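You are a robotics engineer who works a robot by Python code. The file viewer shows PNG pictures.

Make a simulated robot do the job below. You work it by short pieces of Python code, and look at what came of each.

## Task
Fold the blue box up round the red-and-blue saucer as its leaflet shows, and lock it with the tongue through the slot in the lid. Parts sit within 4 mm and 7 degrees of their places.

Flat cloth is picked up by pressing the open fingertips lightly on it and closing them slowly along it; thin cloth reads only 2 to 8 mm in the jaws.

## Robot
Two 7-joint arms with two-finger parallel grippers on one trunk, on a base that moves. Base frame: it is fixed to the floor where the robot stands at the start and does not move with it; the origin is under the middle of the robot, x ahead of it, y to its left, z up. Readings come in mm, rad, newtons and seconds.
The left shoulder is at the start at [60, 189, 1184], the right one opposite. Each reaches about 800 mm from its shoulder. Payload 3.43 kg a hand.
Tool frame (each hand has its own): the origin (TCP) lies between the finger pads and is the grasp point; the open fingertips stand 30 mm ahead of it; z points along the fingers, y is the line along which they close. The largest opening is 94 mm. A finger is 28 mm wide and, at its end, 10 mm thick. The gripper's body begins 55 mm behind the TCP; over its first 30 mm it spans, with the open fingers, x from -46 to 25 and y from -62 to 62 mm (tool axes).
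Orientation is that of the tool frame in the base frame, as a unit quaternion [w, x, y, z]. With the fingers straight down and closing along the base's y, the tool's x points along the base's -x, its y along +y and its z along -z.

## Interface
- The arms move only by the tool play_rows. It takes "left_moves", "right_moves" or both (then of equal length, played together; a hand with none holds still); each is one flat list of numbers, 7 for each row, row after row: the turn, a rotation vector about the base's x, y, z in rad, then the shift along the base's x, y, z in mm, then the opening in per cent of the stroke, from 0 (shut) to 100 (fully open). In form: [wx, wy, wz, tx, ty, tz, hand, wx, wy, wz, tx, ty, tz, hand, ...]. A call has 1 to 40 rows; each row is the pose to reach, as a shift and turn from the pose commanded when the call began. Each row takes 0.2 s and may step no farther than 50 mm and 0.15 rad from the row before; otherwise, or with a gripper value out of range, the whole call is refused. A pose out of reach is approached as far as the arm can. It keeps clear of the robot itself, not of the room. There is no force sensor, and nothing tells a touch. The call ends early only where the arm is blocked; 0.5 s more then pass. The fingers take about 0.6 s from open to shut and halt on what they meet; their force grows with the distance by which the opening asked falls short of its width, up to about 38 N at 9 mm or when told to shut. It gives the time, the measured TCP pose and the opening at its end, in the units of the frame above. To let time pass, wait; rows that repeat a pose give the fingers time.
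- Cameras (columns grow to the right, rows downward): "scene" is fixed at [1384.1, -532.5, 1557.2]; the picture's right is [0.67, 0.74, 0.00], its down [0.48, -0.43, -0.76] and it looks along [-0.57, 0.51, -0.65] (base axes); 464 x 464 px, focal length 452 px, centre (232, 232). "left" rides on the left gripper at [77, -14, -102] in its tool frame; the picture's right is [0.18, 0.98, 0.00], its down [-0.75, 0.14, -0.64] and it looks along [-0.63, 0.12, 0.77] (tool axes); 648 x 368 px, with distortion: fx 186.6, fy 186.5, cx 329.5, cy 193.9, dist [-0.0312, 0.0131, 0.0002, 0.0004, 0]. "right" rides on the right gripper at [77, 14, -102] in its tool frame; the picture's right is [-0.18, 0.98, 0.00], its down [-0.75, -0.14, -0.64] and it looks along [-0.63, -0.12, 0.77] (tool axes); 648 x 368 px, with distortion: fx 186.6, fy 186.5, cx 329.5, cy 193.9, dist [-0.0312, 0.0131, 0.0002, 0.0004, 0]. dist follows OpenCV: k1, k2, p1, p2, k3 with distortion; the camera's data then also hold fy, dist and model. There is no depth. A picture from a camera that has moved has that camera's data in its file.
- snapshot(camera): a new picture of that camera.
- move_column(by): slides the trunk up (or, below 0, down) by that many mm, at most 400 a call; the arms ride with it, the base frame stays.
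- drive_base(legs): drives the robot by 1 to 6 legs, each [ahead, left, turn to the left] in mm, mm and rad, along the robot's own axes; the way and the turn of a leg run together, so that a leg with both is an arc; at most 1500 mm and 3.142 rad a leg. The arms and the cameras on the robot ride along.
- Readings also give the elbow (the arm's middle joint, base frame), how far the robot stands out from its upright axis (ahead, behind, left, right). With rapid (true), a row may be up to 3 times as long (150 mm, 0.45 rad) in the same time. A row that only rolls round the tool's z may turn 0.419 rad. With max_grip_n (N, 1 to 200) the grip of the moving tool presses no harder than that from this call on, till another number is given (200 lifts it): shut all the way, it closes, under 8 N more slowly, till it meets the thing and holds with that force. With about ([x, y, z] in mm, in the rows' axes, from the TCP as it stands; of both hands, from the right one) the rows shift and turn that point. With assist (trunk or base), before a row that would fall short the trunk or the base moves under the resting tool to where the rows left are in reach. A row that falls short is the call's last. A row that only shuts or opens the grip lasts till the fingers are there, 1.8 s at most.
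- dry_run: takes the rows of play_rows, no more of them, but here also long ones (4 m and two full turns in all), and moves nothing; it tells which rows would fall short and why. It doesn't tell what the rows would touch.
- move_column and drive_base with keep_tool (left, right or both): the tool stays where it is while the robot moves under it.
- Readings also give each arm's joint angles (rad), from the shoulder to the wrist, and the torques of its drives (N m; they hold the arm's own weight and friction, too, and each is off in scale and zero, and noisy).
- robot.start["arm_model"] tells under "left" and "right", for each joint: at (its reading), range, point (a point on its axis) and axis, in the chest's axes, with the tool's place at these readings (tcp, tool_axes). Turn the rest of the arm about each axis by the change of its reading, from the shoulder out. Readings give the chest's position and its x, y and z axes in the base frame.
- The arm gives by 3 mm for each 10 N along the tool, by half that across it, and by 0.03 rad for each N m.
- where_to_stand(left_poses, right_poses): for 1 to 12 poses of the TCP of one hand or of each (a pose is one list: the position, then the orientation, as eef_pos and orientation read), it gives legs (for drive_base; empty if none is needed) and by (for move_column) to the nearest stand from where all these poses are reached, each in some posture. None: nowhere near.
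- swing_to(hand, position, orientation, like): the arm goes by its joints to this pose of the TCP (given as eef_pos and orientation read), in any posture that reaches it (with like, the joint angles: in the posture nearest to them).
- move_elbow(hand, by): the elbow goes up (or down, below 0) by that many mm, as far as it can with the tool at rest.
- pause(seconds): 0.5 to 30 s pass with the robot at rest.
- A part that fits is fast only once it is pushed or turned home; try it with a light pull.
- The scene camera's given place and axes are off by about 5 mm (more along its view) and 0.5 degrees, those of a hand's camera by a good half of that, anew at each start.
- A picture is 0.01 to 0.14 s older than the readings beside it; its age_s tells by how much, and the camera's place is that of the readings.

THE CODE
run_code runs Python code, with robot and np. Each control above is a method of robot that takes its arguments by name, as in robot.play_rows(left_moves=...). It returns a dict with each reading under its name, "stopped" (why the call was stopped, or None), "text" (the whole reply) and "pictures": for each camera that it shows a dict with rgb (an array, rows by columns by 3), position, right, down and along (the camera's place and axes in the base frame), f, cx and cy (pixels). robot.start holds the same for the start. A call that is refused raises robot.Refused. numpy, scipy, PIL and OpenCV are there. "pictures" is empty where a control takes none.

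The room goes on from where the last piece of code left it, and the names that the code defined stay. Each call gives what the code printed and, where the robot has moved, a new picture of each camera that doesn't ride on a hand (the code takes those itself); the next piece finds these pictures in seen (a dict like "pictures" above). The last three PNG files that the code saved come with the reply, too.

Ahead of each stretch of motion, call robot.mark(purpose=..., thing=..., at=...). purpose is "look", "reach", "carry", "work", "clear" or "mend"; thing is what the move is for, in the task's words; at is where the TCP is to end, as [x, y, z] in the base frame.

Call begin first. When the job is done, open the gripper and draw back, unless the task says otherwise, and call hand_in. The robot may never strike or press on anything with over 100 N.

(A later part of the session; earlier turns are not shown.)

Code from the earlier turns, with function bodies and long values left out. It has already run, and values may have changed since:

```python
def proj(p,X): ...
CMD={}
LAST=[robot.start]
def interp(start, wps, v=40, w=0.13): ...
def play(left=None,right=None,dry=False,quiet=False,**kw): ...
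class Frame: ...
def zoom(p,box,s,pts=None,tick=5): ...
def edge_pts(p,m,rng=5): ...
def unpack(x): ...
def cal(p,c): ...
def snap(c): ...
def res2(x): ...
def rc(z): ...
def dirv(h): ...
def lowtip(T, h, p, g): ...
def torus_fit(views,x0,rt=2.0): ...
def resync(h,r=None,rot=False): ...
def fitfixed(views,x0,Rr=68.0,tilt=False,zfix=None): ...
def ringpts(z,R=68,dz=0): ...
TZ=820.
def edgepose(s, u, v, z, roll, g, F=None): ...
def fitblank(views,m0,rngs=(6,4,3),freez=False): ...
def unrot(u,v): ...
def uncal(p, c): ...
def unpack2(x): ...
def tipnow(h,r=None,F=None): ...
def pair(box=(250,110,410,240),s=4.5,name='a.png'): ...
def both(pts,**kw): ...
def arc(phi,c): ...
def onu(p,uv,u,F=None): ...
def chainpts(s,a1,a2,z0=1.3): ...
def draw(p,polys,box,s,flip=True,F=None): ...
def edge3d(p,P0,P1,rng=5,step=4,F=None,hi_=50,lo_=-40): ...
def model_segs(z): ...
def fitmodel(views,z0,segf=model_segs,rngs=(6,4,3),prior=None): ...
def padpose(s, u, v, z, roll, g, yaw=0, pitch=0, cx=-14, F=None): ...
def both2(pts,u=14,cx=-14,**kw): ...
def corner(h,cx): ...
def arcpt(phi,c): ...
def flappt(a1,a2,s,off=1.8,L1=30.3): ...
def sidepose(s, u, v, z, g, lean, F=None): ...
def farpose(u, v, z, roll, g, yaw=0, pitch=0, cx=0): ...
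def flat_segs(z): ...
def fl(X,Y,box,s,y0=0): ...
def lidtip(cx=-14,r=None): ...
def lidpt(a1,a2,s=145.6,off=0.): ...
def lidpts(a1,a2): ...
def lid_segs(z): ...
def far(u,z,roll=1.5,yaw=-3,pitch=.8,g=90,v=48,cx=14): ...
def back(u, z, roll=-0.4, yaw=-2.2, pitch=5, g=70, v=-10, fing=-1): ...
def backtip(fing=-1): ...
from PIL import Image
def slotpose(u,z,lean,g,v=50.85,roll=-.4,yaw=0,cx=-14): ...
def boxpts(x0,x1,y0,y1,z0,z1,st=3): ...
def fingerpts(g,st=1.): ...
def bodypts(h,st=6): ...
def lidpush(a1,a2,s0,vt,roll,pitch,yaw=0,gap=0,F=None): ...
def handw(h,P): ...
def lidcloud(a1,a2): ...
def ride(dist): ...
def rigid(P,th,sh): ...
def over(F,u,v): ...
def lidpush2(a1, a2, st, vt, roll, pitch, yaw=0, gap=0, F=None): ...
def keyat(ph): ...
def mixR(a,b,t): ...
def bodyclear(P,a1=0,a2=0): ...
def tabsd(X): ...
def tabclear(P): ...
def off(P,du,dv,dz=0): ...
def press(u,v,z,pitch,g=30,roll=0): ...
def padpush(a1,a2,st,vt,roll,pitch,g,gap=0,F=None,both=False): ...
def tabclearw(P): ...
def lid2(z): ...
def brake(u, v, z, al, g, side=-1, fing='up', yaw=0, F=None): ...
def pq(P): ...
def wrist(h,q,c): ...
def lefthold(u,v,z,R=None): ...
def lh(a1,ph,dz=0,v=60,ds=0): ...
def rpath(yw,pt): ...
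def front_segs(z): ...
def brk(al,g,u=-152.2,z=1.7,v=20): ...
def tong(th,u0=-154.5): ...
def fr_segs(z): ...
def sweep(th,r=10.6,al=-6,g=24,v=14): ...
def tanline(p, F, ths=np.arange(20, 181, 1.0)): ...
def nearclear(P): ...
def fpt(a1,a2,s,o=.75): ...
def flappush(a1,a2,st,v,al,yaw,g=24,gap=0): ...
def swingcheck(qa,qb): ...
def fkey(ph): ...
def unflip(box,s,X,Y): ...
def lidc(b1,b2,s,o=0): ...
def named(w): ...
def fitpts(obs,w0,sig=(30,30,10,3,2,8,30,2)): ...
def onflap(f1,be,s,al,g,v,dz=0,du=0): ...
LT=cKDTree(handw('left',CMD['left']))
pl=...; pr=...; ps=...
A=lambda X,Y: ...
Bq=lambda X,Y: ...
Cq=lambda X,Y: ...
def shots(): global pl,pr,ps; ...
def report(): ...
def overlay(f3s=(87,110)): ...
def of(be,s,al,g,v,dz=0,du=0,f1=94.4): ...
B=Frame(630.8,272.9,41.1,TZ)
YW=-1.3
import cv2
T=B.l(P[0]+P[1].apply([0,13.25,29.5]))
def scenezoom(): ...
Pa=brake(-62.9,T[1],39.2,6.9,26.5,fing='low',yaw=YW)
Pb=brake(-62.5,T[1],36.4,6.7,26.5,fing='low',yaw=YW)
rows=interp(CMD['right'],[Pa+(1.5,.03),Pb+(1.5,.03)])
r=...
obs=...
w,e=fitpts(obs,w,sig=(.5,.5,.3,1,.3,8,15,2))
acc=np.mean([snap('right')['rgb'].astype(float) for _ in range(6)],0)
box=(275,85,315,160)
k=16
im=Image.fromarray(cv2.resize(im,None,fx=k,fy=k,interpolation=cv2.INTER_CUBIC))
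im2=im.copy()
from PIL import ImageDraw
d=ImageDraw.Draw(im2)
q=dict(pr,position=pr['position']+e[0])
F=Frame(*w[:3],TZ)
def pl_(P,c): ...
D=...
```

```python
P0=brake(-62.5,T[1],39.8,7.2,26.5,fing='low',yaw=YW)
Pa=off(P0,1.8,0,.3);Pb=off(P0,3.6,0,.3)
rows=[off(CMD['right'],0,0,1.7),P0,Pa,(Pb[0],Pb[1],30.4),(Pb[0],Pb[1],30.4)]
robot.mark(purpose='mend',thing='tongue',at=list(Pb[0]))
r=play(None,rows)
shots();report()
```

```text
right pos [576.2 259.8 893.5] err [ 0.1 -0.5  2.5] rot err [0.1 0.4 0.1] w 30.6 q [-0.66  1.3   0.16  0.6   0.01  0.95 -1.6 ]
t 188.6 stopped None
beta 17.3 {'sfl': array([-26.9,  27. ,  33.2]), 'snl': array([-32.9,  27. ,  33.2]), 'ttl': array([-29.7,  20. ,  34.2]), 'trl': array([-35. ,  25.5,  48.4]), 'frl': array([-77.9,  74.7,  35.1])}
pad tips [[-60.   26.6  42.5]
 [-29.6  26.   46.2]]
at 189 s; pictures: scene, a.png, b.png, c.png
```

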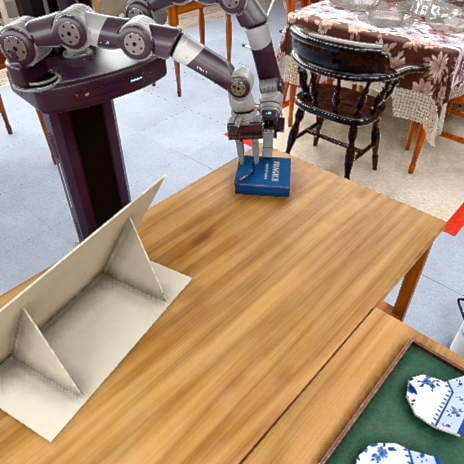

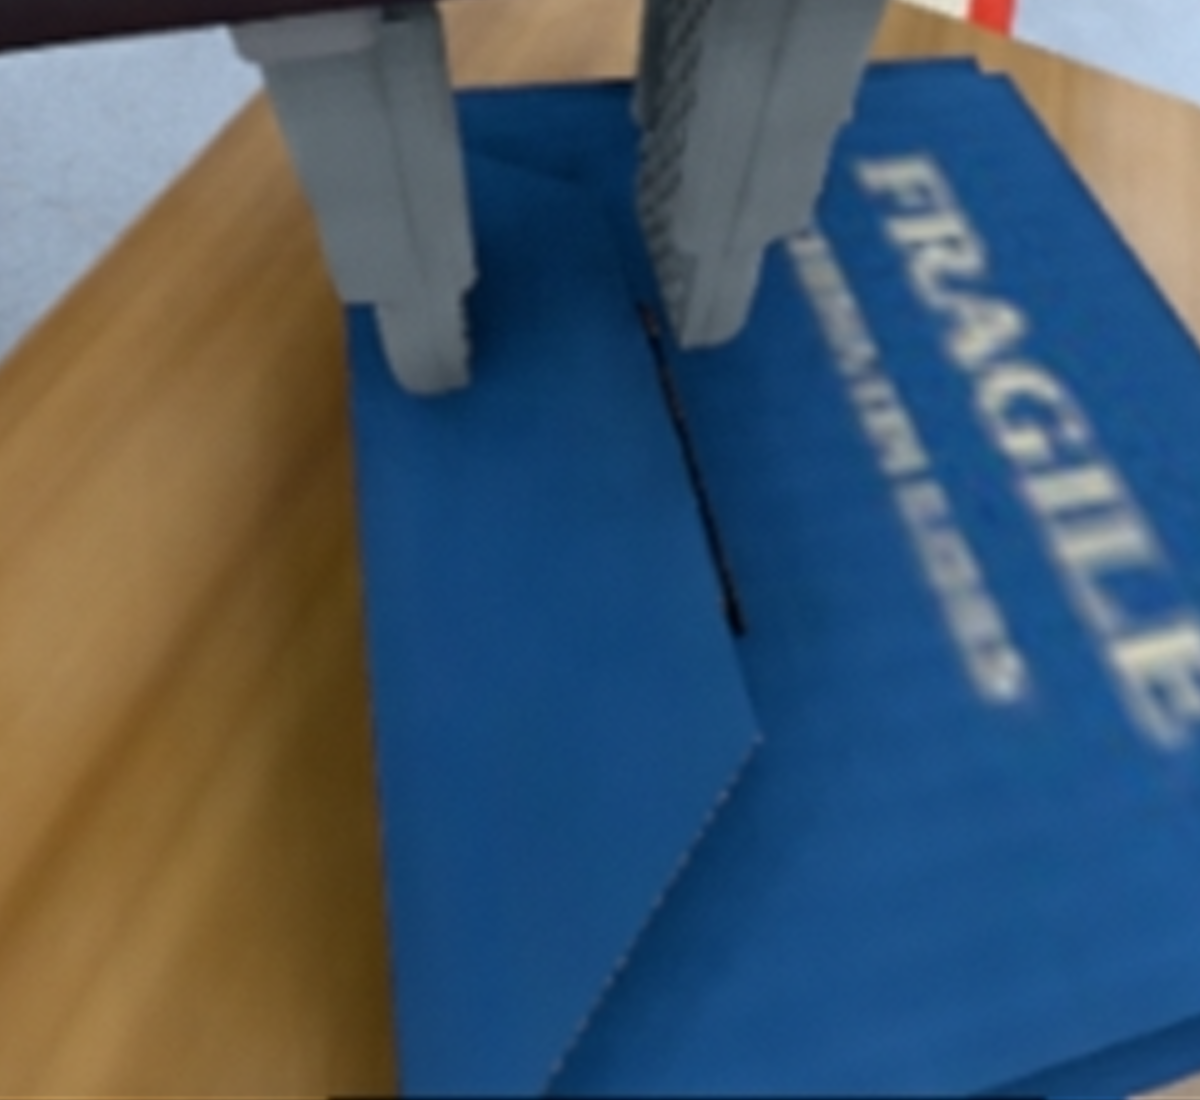

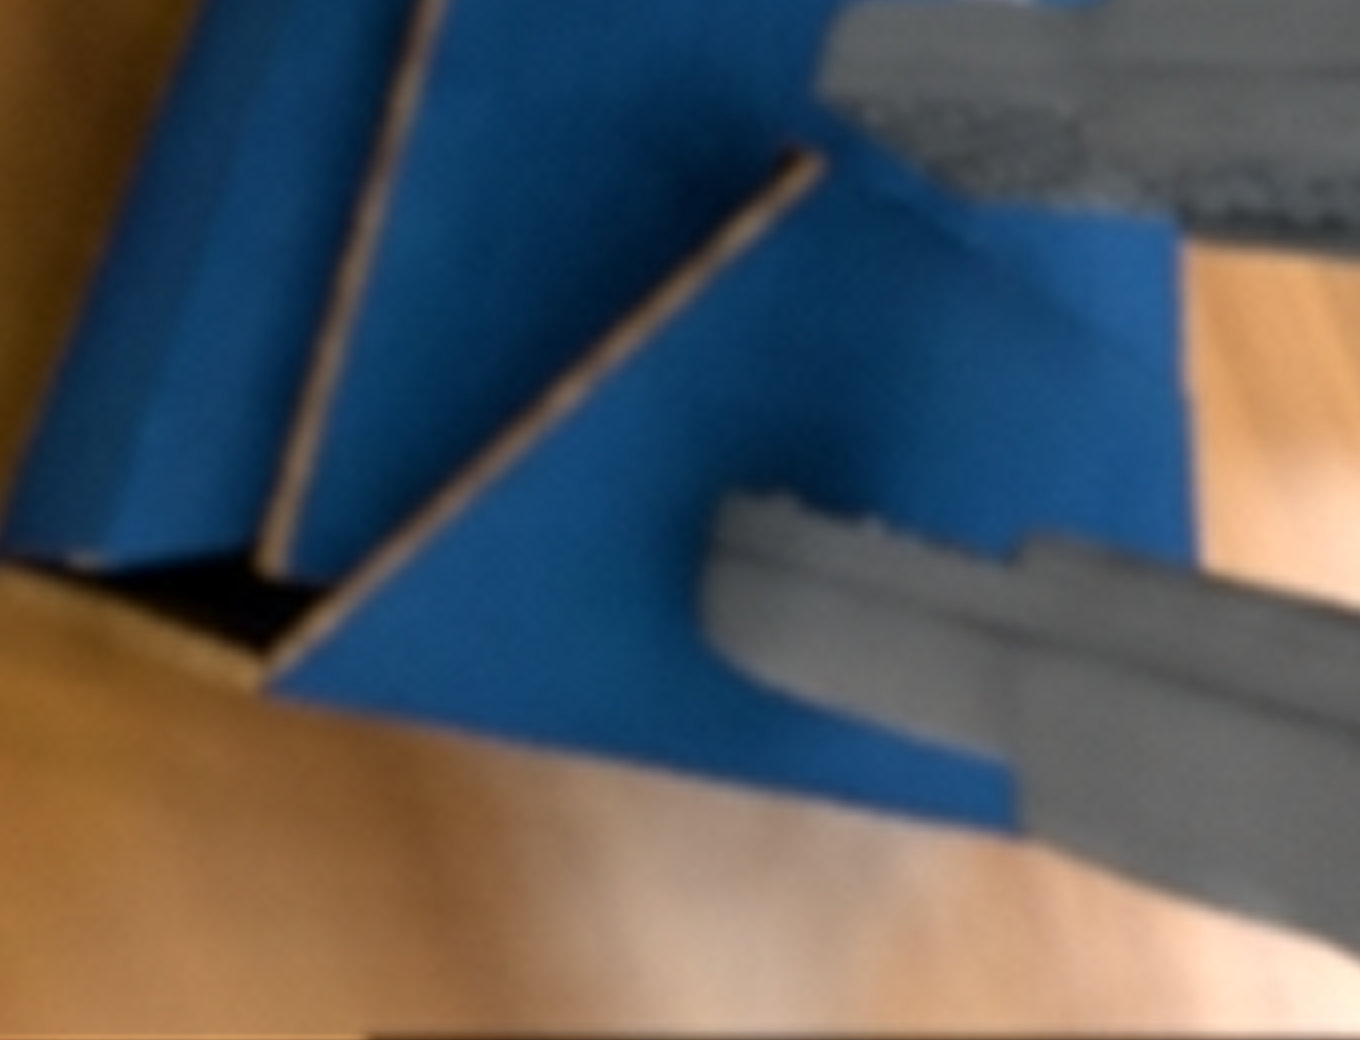

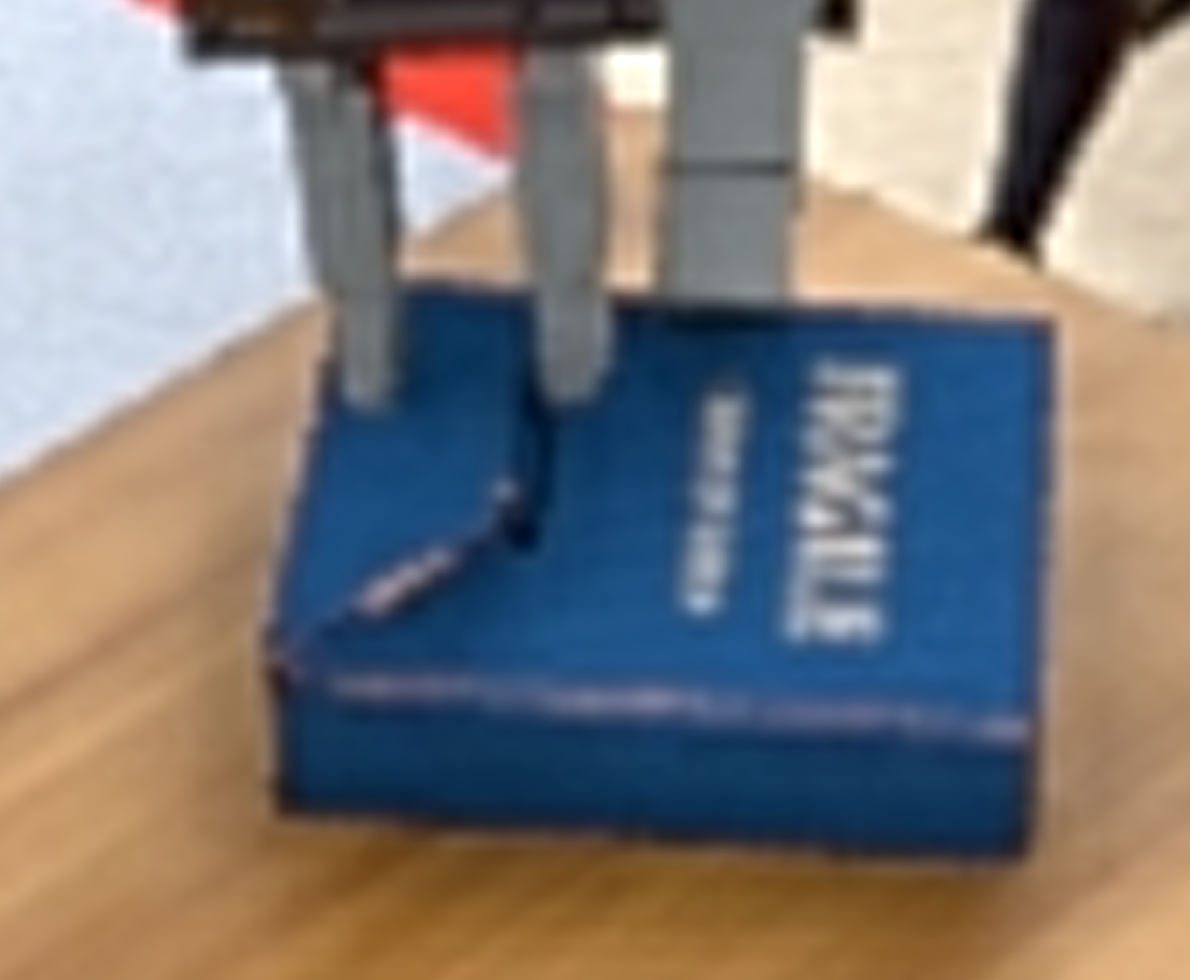

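```python
P=CMD['right'];print(B.l(P[0]+P[1].apply([0,15.2,29.5])))
Pa=off(P,-.5,0,-2.6);Pb=off(P,0,0,-5.2)
rows=interp(P,[Pa+(1.4,.03),Pb+(1.4,.03)])
r=play(None,rows,dry=True)
if 'every row' in r['text']:
    robot.mark(purpose='work',thing='tongue',at=list(Pb[0]))
    r=play(None,rows)
    shots();report()
```

```text
[-60.834  26.702  39.856]
every row is in reach
right pos [578.6 260.4 890. ] err [2.5 0.1 4.2] rot err [-0.   0.2  0.1] w 30.6 q [-0.66  1.32  0.16  0.59  0.01  0.96 -1.6 ]
t 190.0 stopped None
beta 17.3 {'sfl': array([-26.9,  27. ,  33.2]), 'snl': array([-32.9,  27. ,  33.2]), 'ttl': array([-29.7,  20. ,  34.2]), 'trl': array([-35. ,  25.5,  48.4]), 'frl': array([-77.9,  74.7,  35.1])}
pad tips [[-57.7  25.3  39. ]
 [-27.4  24.7  42.7]]
at 190 s; pictures: scene, a.png, b.png, c.png
```

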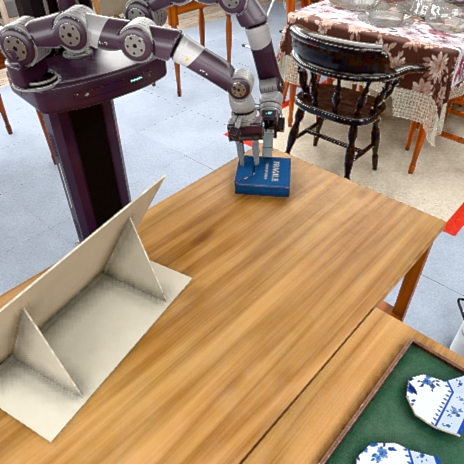

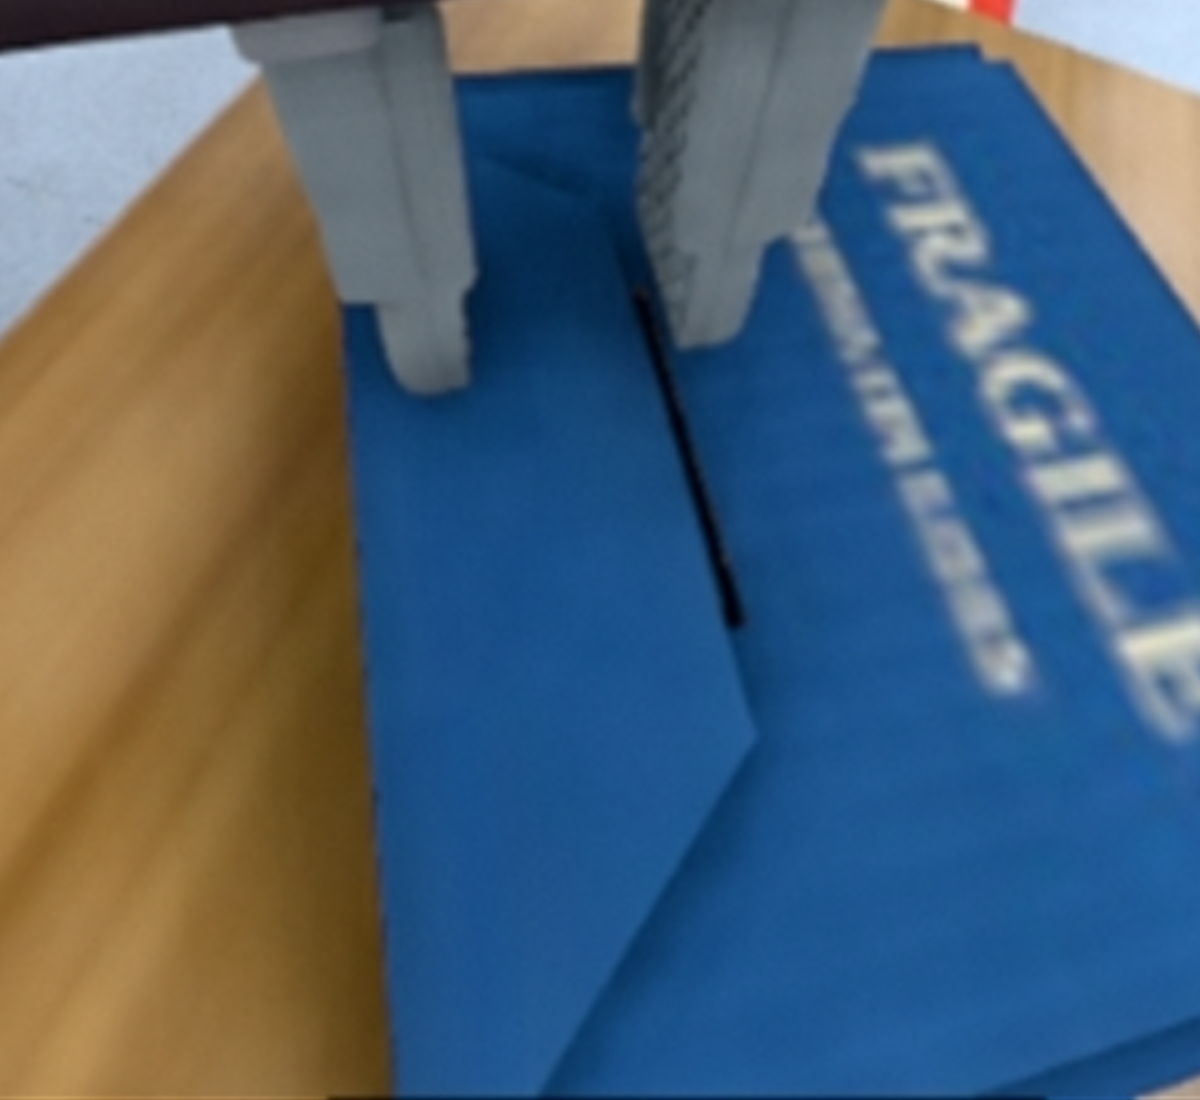

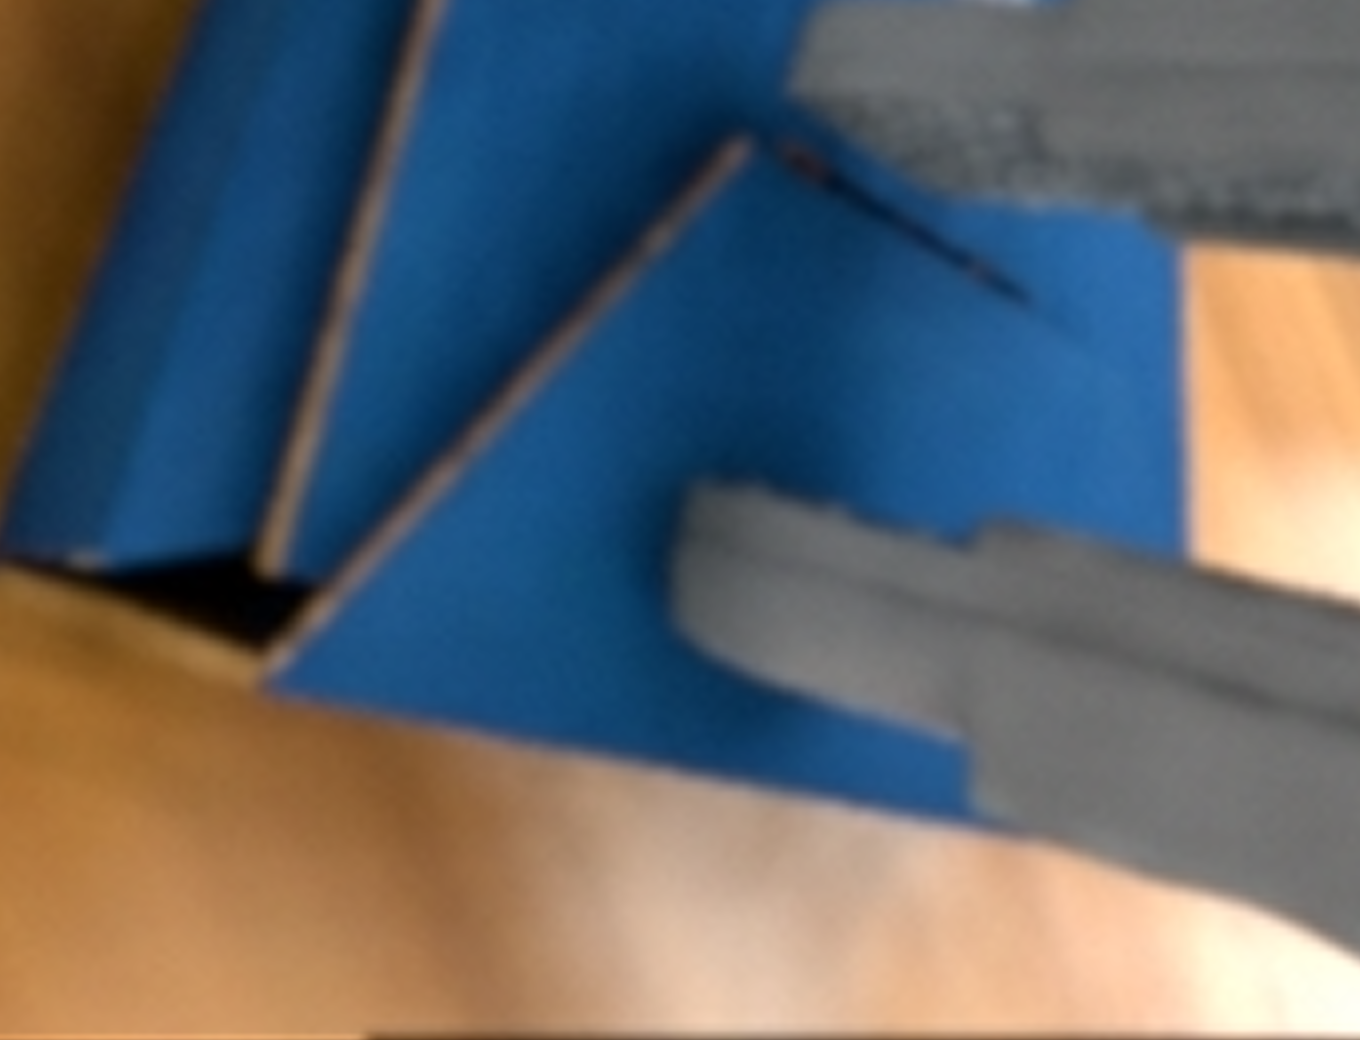

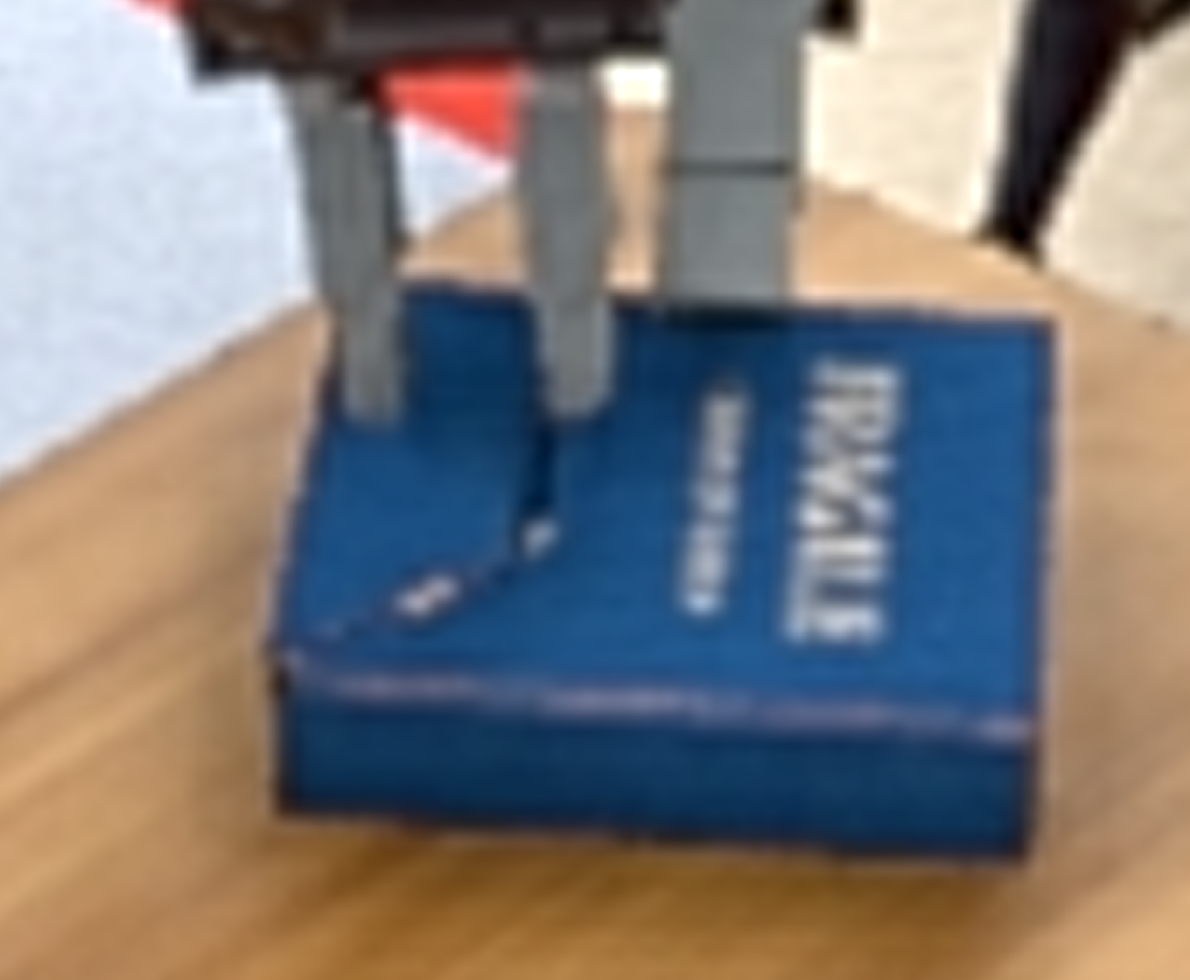

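```python
obs=[(pr,{'fcr':A(757,737),'sfr':A(746,624)}),(pl,{'fcl':Bq(752,138),'frl':Bq(263,680),'lnl':Bq(268,575),'sfl':Bq(784,137)}),(ps,{'bfr':Cq(280,812),'bbr':Cq(1030,858),'lfl':Cq(1055,320)})]
w,e=fitpts(obs,w,sig=(.5,.5,.3,1,.3,8,15,2));report()
F=Frame(*w[:3],TZ)
def ov(p,ee,box,k,lines,fn,flip=True,gain=1.3):
    im=np.clip(p['rgb'][box[1]:box[3],box[0]:box[2]].astype(float)*gain,0,255).astype(np.uint8)
    im=Image.fromarray(cv2.resize(im,None,fx=k,fy=k,interpolation=cv2.INTER_CUBIC));d=ImageDraw.Draw(im);q=dict(p,position=p['position']+ee);F=Frame(*w[:3],TZ)
    for P,c in lines:
        P=np.array(P,float);PP=np.vstack([np.linspace(P[i],P[i+1],10) for i in range(len(P)-1)])
        d.line([tuple(x) for x in (proj(q,F.w(PP))-box[:2])*k],fill=c,width=1)
    im=np.array(im);Image.fromarray(im[::-1,::-1] if flip else im).save(fn)
def sidewall(a,sg,h=30.5):
    a=np.radians(a);v=75+h*np.cos(a)+.75*np.sin(a);z=.6+h*np.sin(a)
    return [(-74,75.75*sg,0),(-74,v*sg,z),(74,v*sg,z),(74,75.75*sg,0),(-74,75.75*sg,0)]
ov(pl,e[1],(300,20,480,260),5,[(sidewall(65,1),'red'),(sidewall(90,1),'yellow')],'b.png')
ov(pr,e[0],(130,0,470,368),3.3,[(sidewall(87,-1),'red')],'a.png')
ov(ps,e[2],(225,150,300,205),16,[(sidewall(87,-1),'red')],'c.png',flip=False)
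```

```text
[629.8 272.7  41.1  92.1  88.1  86.8  87.   87. ] [ 0.1  0.4  0.   1.3 -0.2  0.1 -0.  -0.7 -0.5]
[ 0.2  0.4 -0.3 -0.3  0.  -0.4 -0.3  0.2 -0.1 -0.   0.3  0.2 -0.8  0.1
  0.2  0.6 -0.   0. ]
beta 6.2 {'sfl': array([-26.8,  27. ,  33.5]), 'snl': array([-32.8,  27. ,  33.5]), 'ttl': array([-29.9,  20. ,  25.1]), 'trl': array([-32.3,  25.5,  40. ]), 'frl': array([-76.9,  74.7,  35.1])}
pad tips [[-57.9  24.9  38.9]
 [-27.6  24.3  42.6]]
at 190 s; pictures: b.png, a.png, c.png
```

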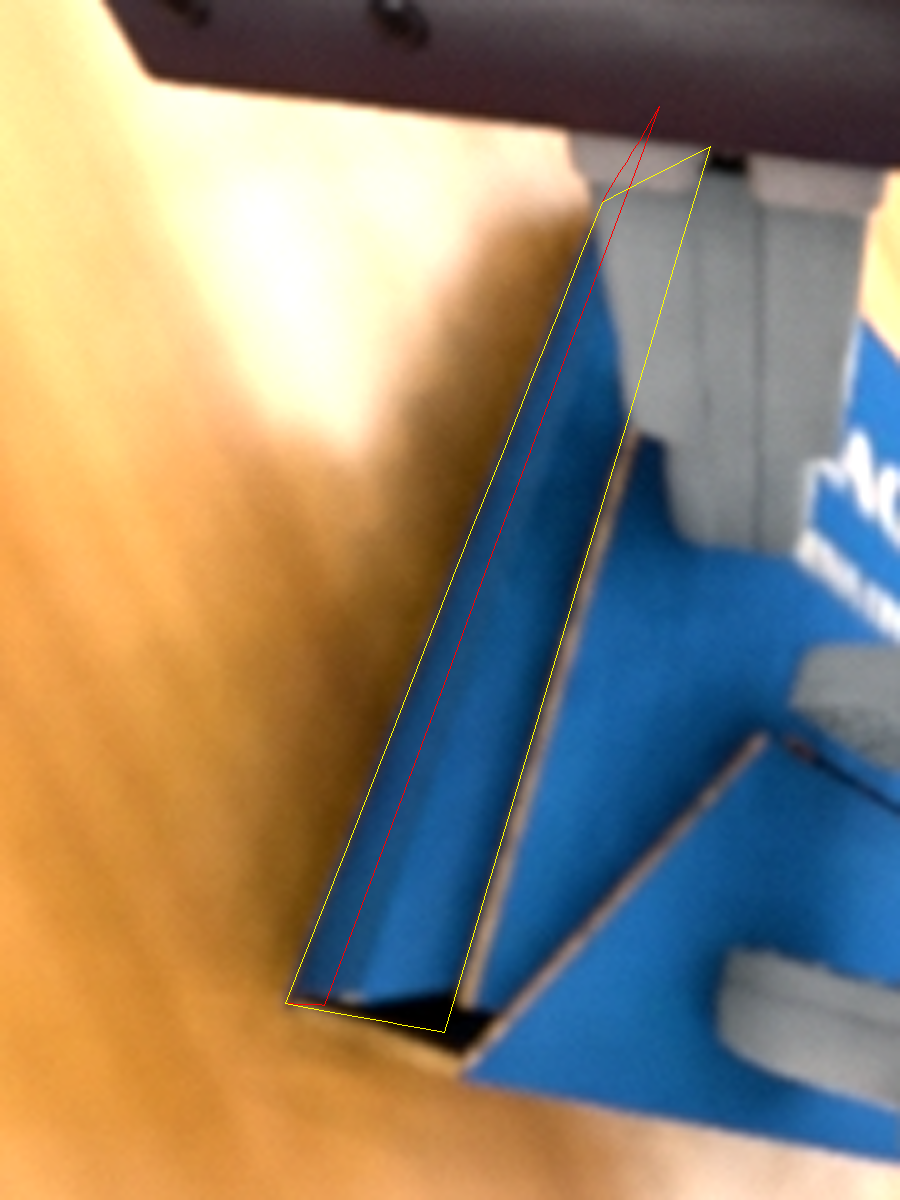

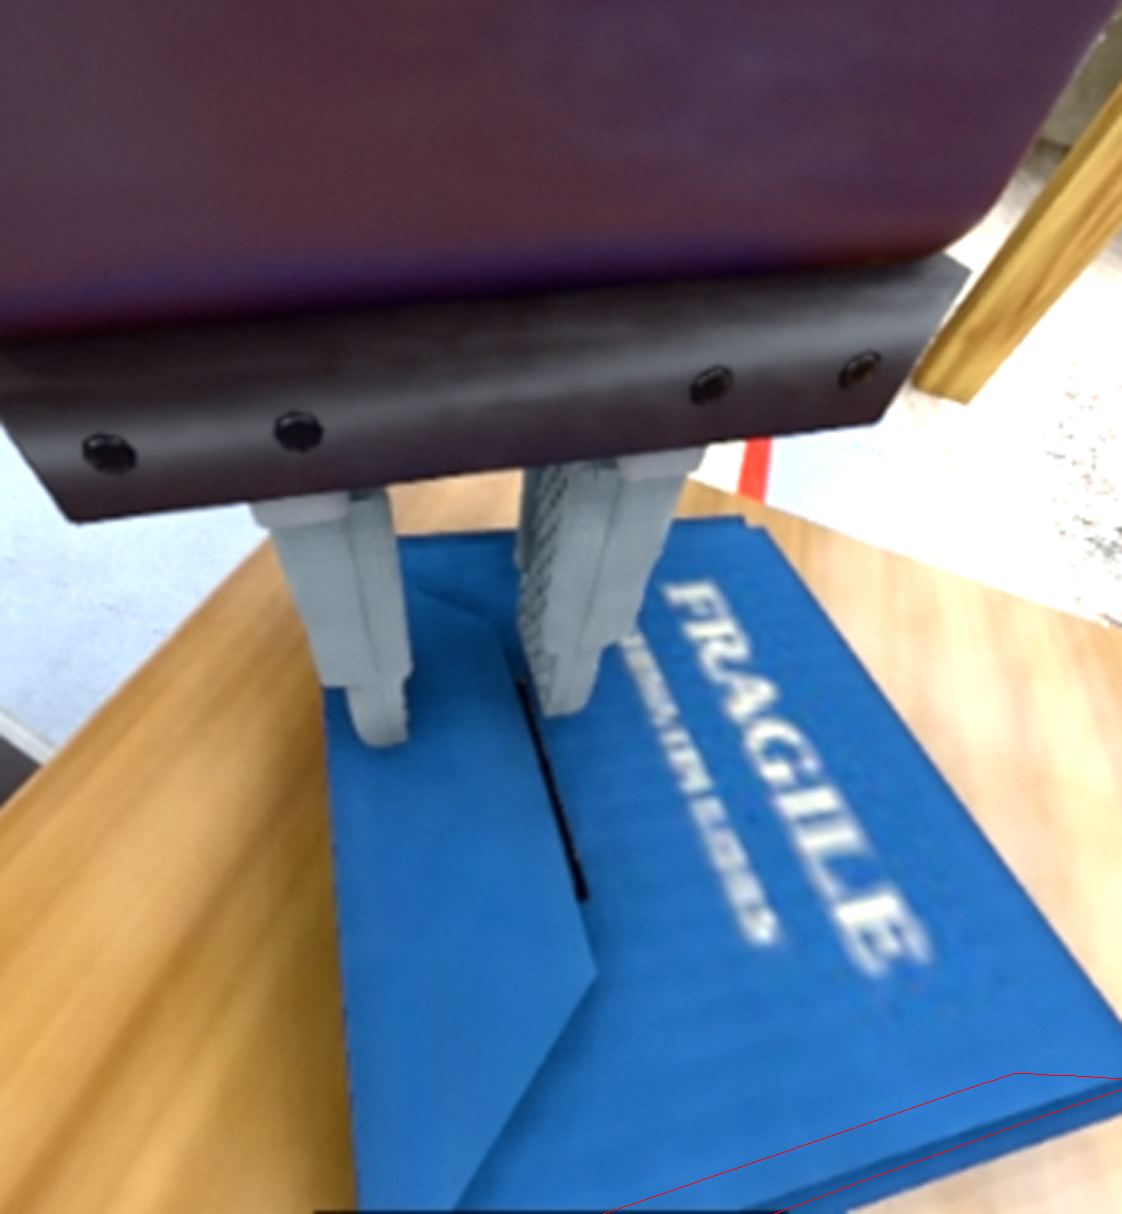

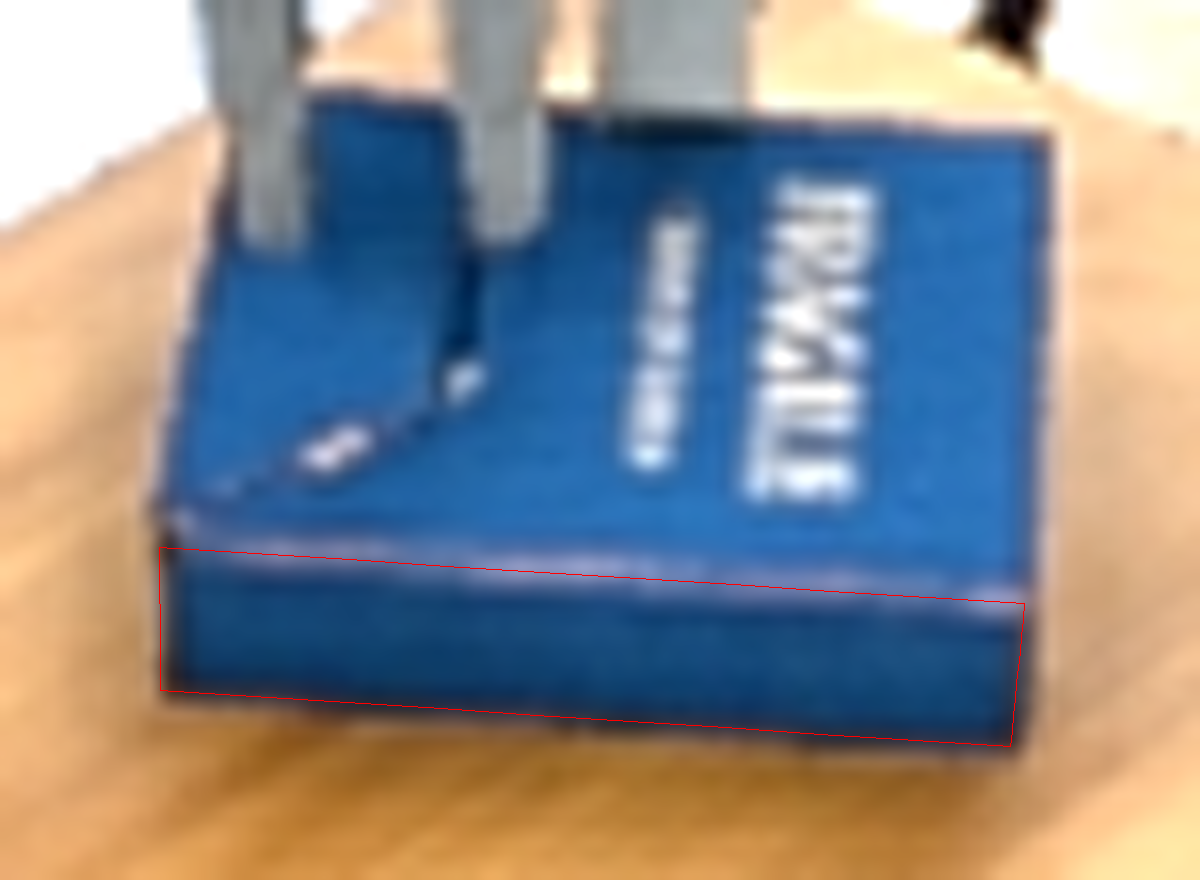

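```python
def ray(p,uv):
    K=np.array([[p['f'],0,p['cx']],[0,p.get('fy',p['f']),p['cy']],[0,0,1.]]);dist=np.array(p.get('dist',[0]*5),float)
    n=cv2.undistortPoints(np.array(uv,float).reshape(-1,1,2),K,dist).reshape(-1,2)
    return np.array(p['along'])+n[:,:1]*np.array(p['right'])+n[:,1:]*np.array(p['down'])
def hit(p,ee,uv,z):
    F=Frame(*w[:3],TZ);d=ray(p,uv);o=p['position']+ee;t=(TZ+z-o[2])/d[:,2];return F.l(o+d*t[:,None])
accR=np.mean([snap('right')['rgb'].astype(float) for _ in range(5)],0)
Image.fromarray(zoom(dict(pr,rgb=np.clip(accR*1.5,0,255).astype(np.uint8)),(90,0,250,70),8,None,0)).save('a.png')
for x in (130,150,170,190):
    print(x,accR[0:48,x,2].round().astype(int).tolist(),'\n   R',accR[0:48,x,0].round().astype(int).tolist())
print(F.l(pr['position']))
```

```text
130 [158, 158, 158, 159, 158, 157, 156, 155, 155, 155, 154, 152, 150, 147, 146, 144, 143, 144, 143, 143, 143, 143, 142, 139, 139, 139, 140, 144, 151, 144, 118, 115, 127, 130, 130, 127, 123, 120, 116, 114, 125, 145, 152, 152, 152, 152, 152, 151] 
   R [210, 209, 209, 210, 209, 209, 209, 209, 210, 209, 209, 207, 205, 203, 201, 200, 199, 200, 200, 199, 200, 200, 198, 196, 195, 195, 195, 196, 186, 145, 74, 37, 31, 30, 28, 26, 24, 21, 17, 14, 20, 35, 37, 36, 35, 35, 35, 34]
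150 [159, 160, 161, 162, 161, 158, 155, 155, 155, 155, 155, 154, 154, 153, 151, 146, 142, 140, 138, 138, 140, 146, 141, 117, 111, 121, 124, 123, 120, 116, 112, 109, 107, 110, 132, 152, 157, 157, 157, 157, 156, 156, 156, 156, 156, 157, 157, 156] 
   R [196, 197, 198, 198, 197, 194, 191, 191, 191, 191, 191, 190, 189, 188, 186, 180, 178, 176, 176, 176, 175, 168, 135, 73, 36, 29, 28, 27, 25, 22, 20, 18, 15, 14, 28, 39, 38, 36, 35, 35, 34, 34, 34, 33, 34, 35, 36, 36]
170 [130, 130, 130, 130, 131, 132, 134, 134, 133, 130, 130, 129, 130, 134, 139, 132, 117, 117, 124, 125, 125, 122, 118, 113, 111, 109, 112, 129, 148, 155, 155, 156, 156, 156, 155, 155, 155, 155, 155, 155, 155, 155, 155, 154, 152, 152, 151, 149] 
   R [175, 173, 172, 171, 171, 171, 171, 170, 168, 165, 164, 164, 164, 163, 153, 116, 63, 34, 28, 26, 27, 25, 22, 19, 18, 16, 15, 25, 36, 38, 36, 35, 35, 34, 33, 33, 33, 33, 33, 33, 33, 33, 33, 33, 32, 32, 33, 32]
190 [139, 135, 134, 132, 132, 133, 138, 143, 130, 114, 119, 127, 127, 125, 123, 120, 117, 114, 112, 113, 124, 146, 153, 154, 154, 154, 154, 154, 155, 155, 154, 155, 156, 156, 156, 157, 155, 155, 155, 154, 152, 152, 151, 151, 151, 150, 149, 150] 
   R [178, 175, 172, 169, 168, 168, 166, 153, 108, 54, 31, 28, 26, 24, 23, 20, 20, 17, 17, 15, 20, 36, 37, 35, 34, 34, 34, 33, 33, 33, 33, 34, 34, 35, 36, 37, 36, 35, 35, 35, 34, 33, 32, 33, 32, 32, 31, 31]
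[-75.952 -50.563 169.073]
at 190 s; pictures: a.png
```

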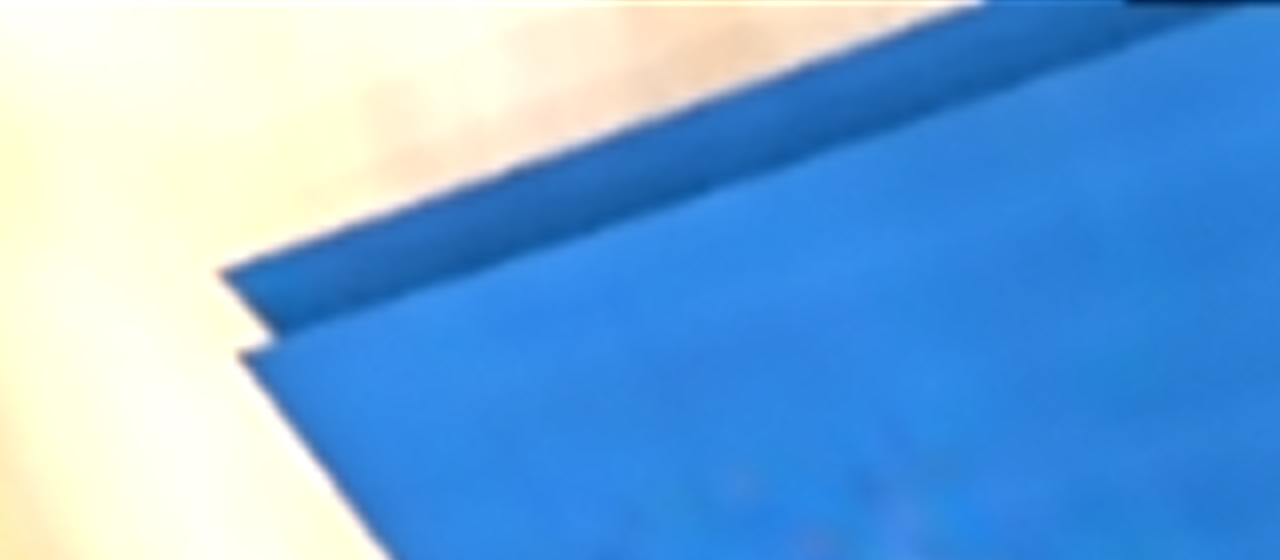

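```python
lid=hit(pr,e[0],[(130,40.5),(150,34),(170,27.1),(190,20.3),(90+236/8,355/8)],33.8);top=hit(pr,e[0],[(130,29.3),(150,22.4),(170,15.3),(190,8.2),(90+216/8,272/8)],31)
print(lid.round(1),top.round(1),(top-lid)[:,1].round(1))
accL=np.mean([snap('left')['rgb'].astype(float) for _ in range(5)],0)
Image.fromarray(zoom(dict(pl,rgb=np.clip(accL*1.8,0,255).astype(np.uint8)),(370,35,440,110),14,None,0)[::-1,::-1].copy()).save('b.png')
print(F.l(pl['position']))
```

```text
[[ 65.1 -75.8  33.8]
 [ 48.8 -75.7  33.8]
 [ 33.2 -75.6  33.8]
 [ 18.5 -75.5  33.8]
 [ 74.3 -75.6  33.8]] [[ 62.6 -80.5  31. ]
 [ 46.5 -80.5  31. ]
 [ 31.2 -80.4  31. ]
 [ 16.7 -80.3  31. ]
 [ 73.7 -80.4  31. ]] [-4.7 -4.8 -4.8 -4.8 -4.8]
[-77.388 153.373 127.776]
at 190 s; pictures: b.png
```

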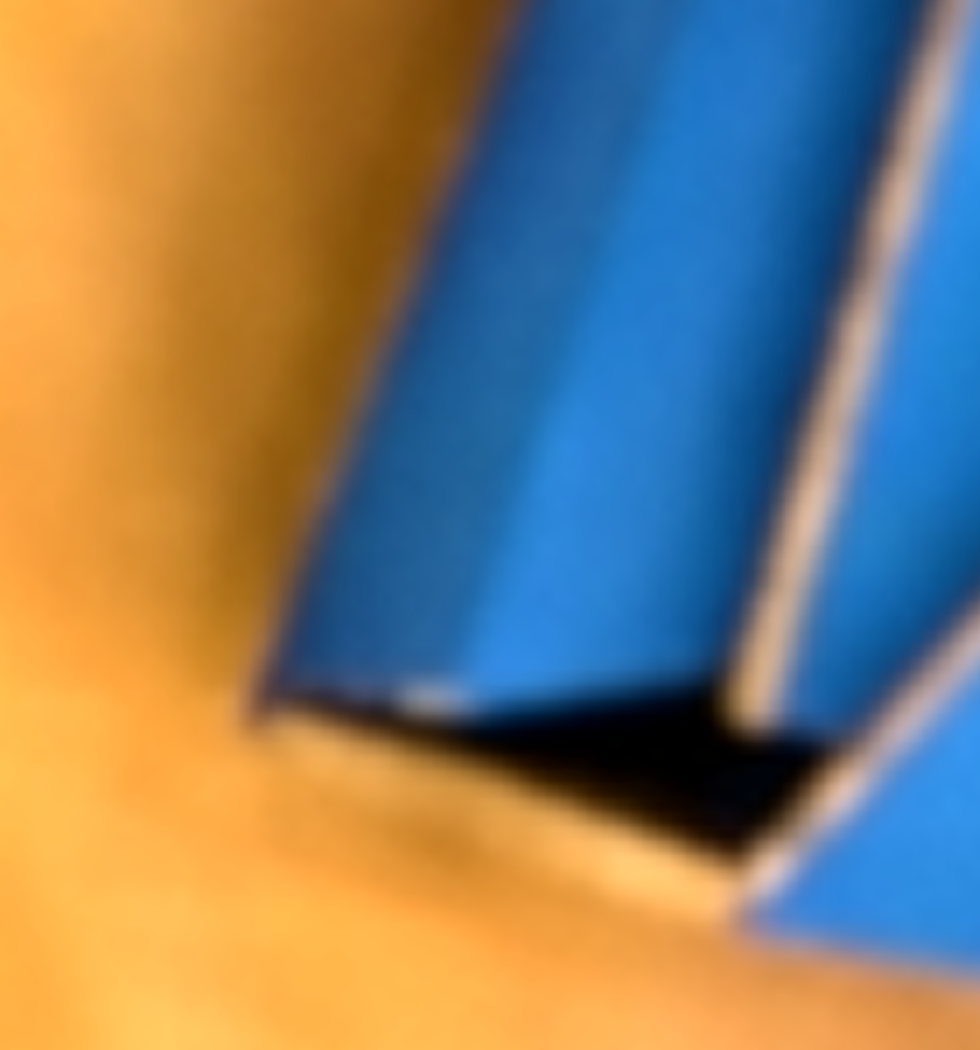

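```python
B=Frame(629.8,272.7,41.1,TZ)
P=CMD['right'];T=B.l(P[0]+P[1].apply([0,15.2,29.5]));print(T)
spec=[(-57.5,35.0,8,28,30.4),(-52.5,35.1,9,23,24),(-47,35.1,10,17,17),(-41.5,34.9,11,10,9),(-36.5,34.4,12,3,0),(-34,33.4,12,0,0),(-34,31.8,12,0,0),(-34,30.4,12,0,0)]
rows=[brake(u,26-i*.8,z,al,gp_,fing='low',yaw=YW)[:2]+(gc,) for i,(u,z,al,gp_,gc) in enumerate(spec)]
print([round(LT.query(handw('right',P))[0].min(),1) for P in [CMD['right']]+rows])
r=play(None,rows,dry=True)
if 'every row' in r['text']:
    robot.mark(purpose='work',thing='tongue',at=list(rows[-1][0]))
    r=play(None,rows)
    shots();report()
```

```text
[-59.949  26.196  34.656]
[np.float64(14.0), np.float64(13.2), np.float64(14.3), np.float64(15.6), np.float64(17.7), np.float64(18.5), np.float64(19.2), np.float64(19.0), np.float64(19.0)]
every row is in reach
right pos [585.9 262.  885.5] err [-0.2  0.2  6.2] rot err [0.  0.  0.3] w 0.0 q [-0.65  1.26  0.22  0.64  0.02  0.81 -1.62]
t 191.8 stopped None
beta 6.2 {'sfl': array([-26.8,  27. ,  33.5]), 'snl': array([-32.8,  27. ,  33.5]), 'ttl': array([-29.9,  20. ,  25.1]), 'trl': array([-32.3,  25.5,  40. ]), 'frl': array([-76.9,  74.7,  35.1])}
pad tips [[-33.7  20.9  36.7]
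 [-33.7  20.9  36.7]]
at 192 s; pictures: scene, a.png, b.png, c.png
```

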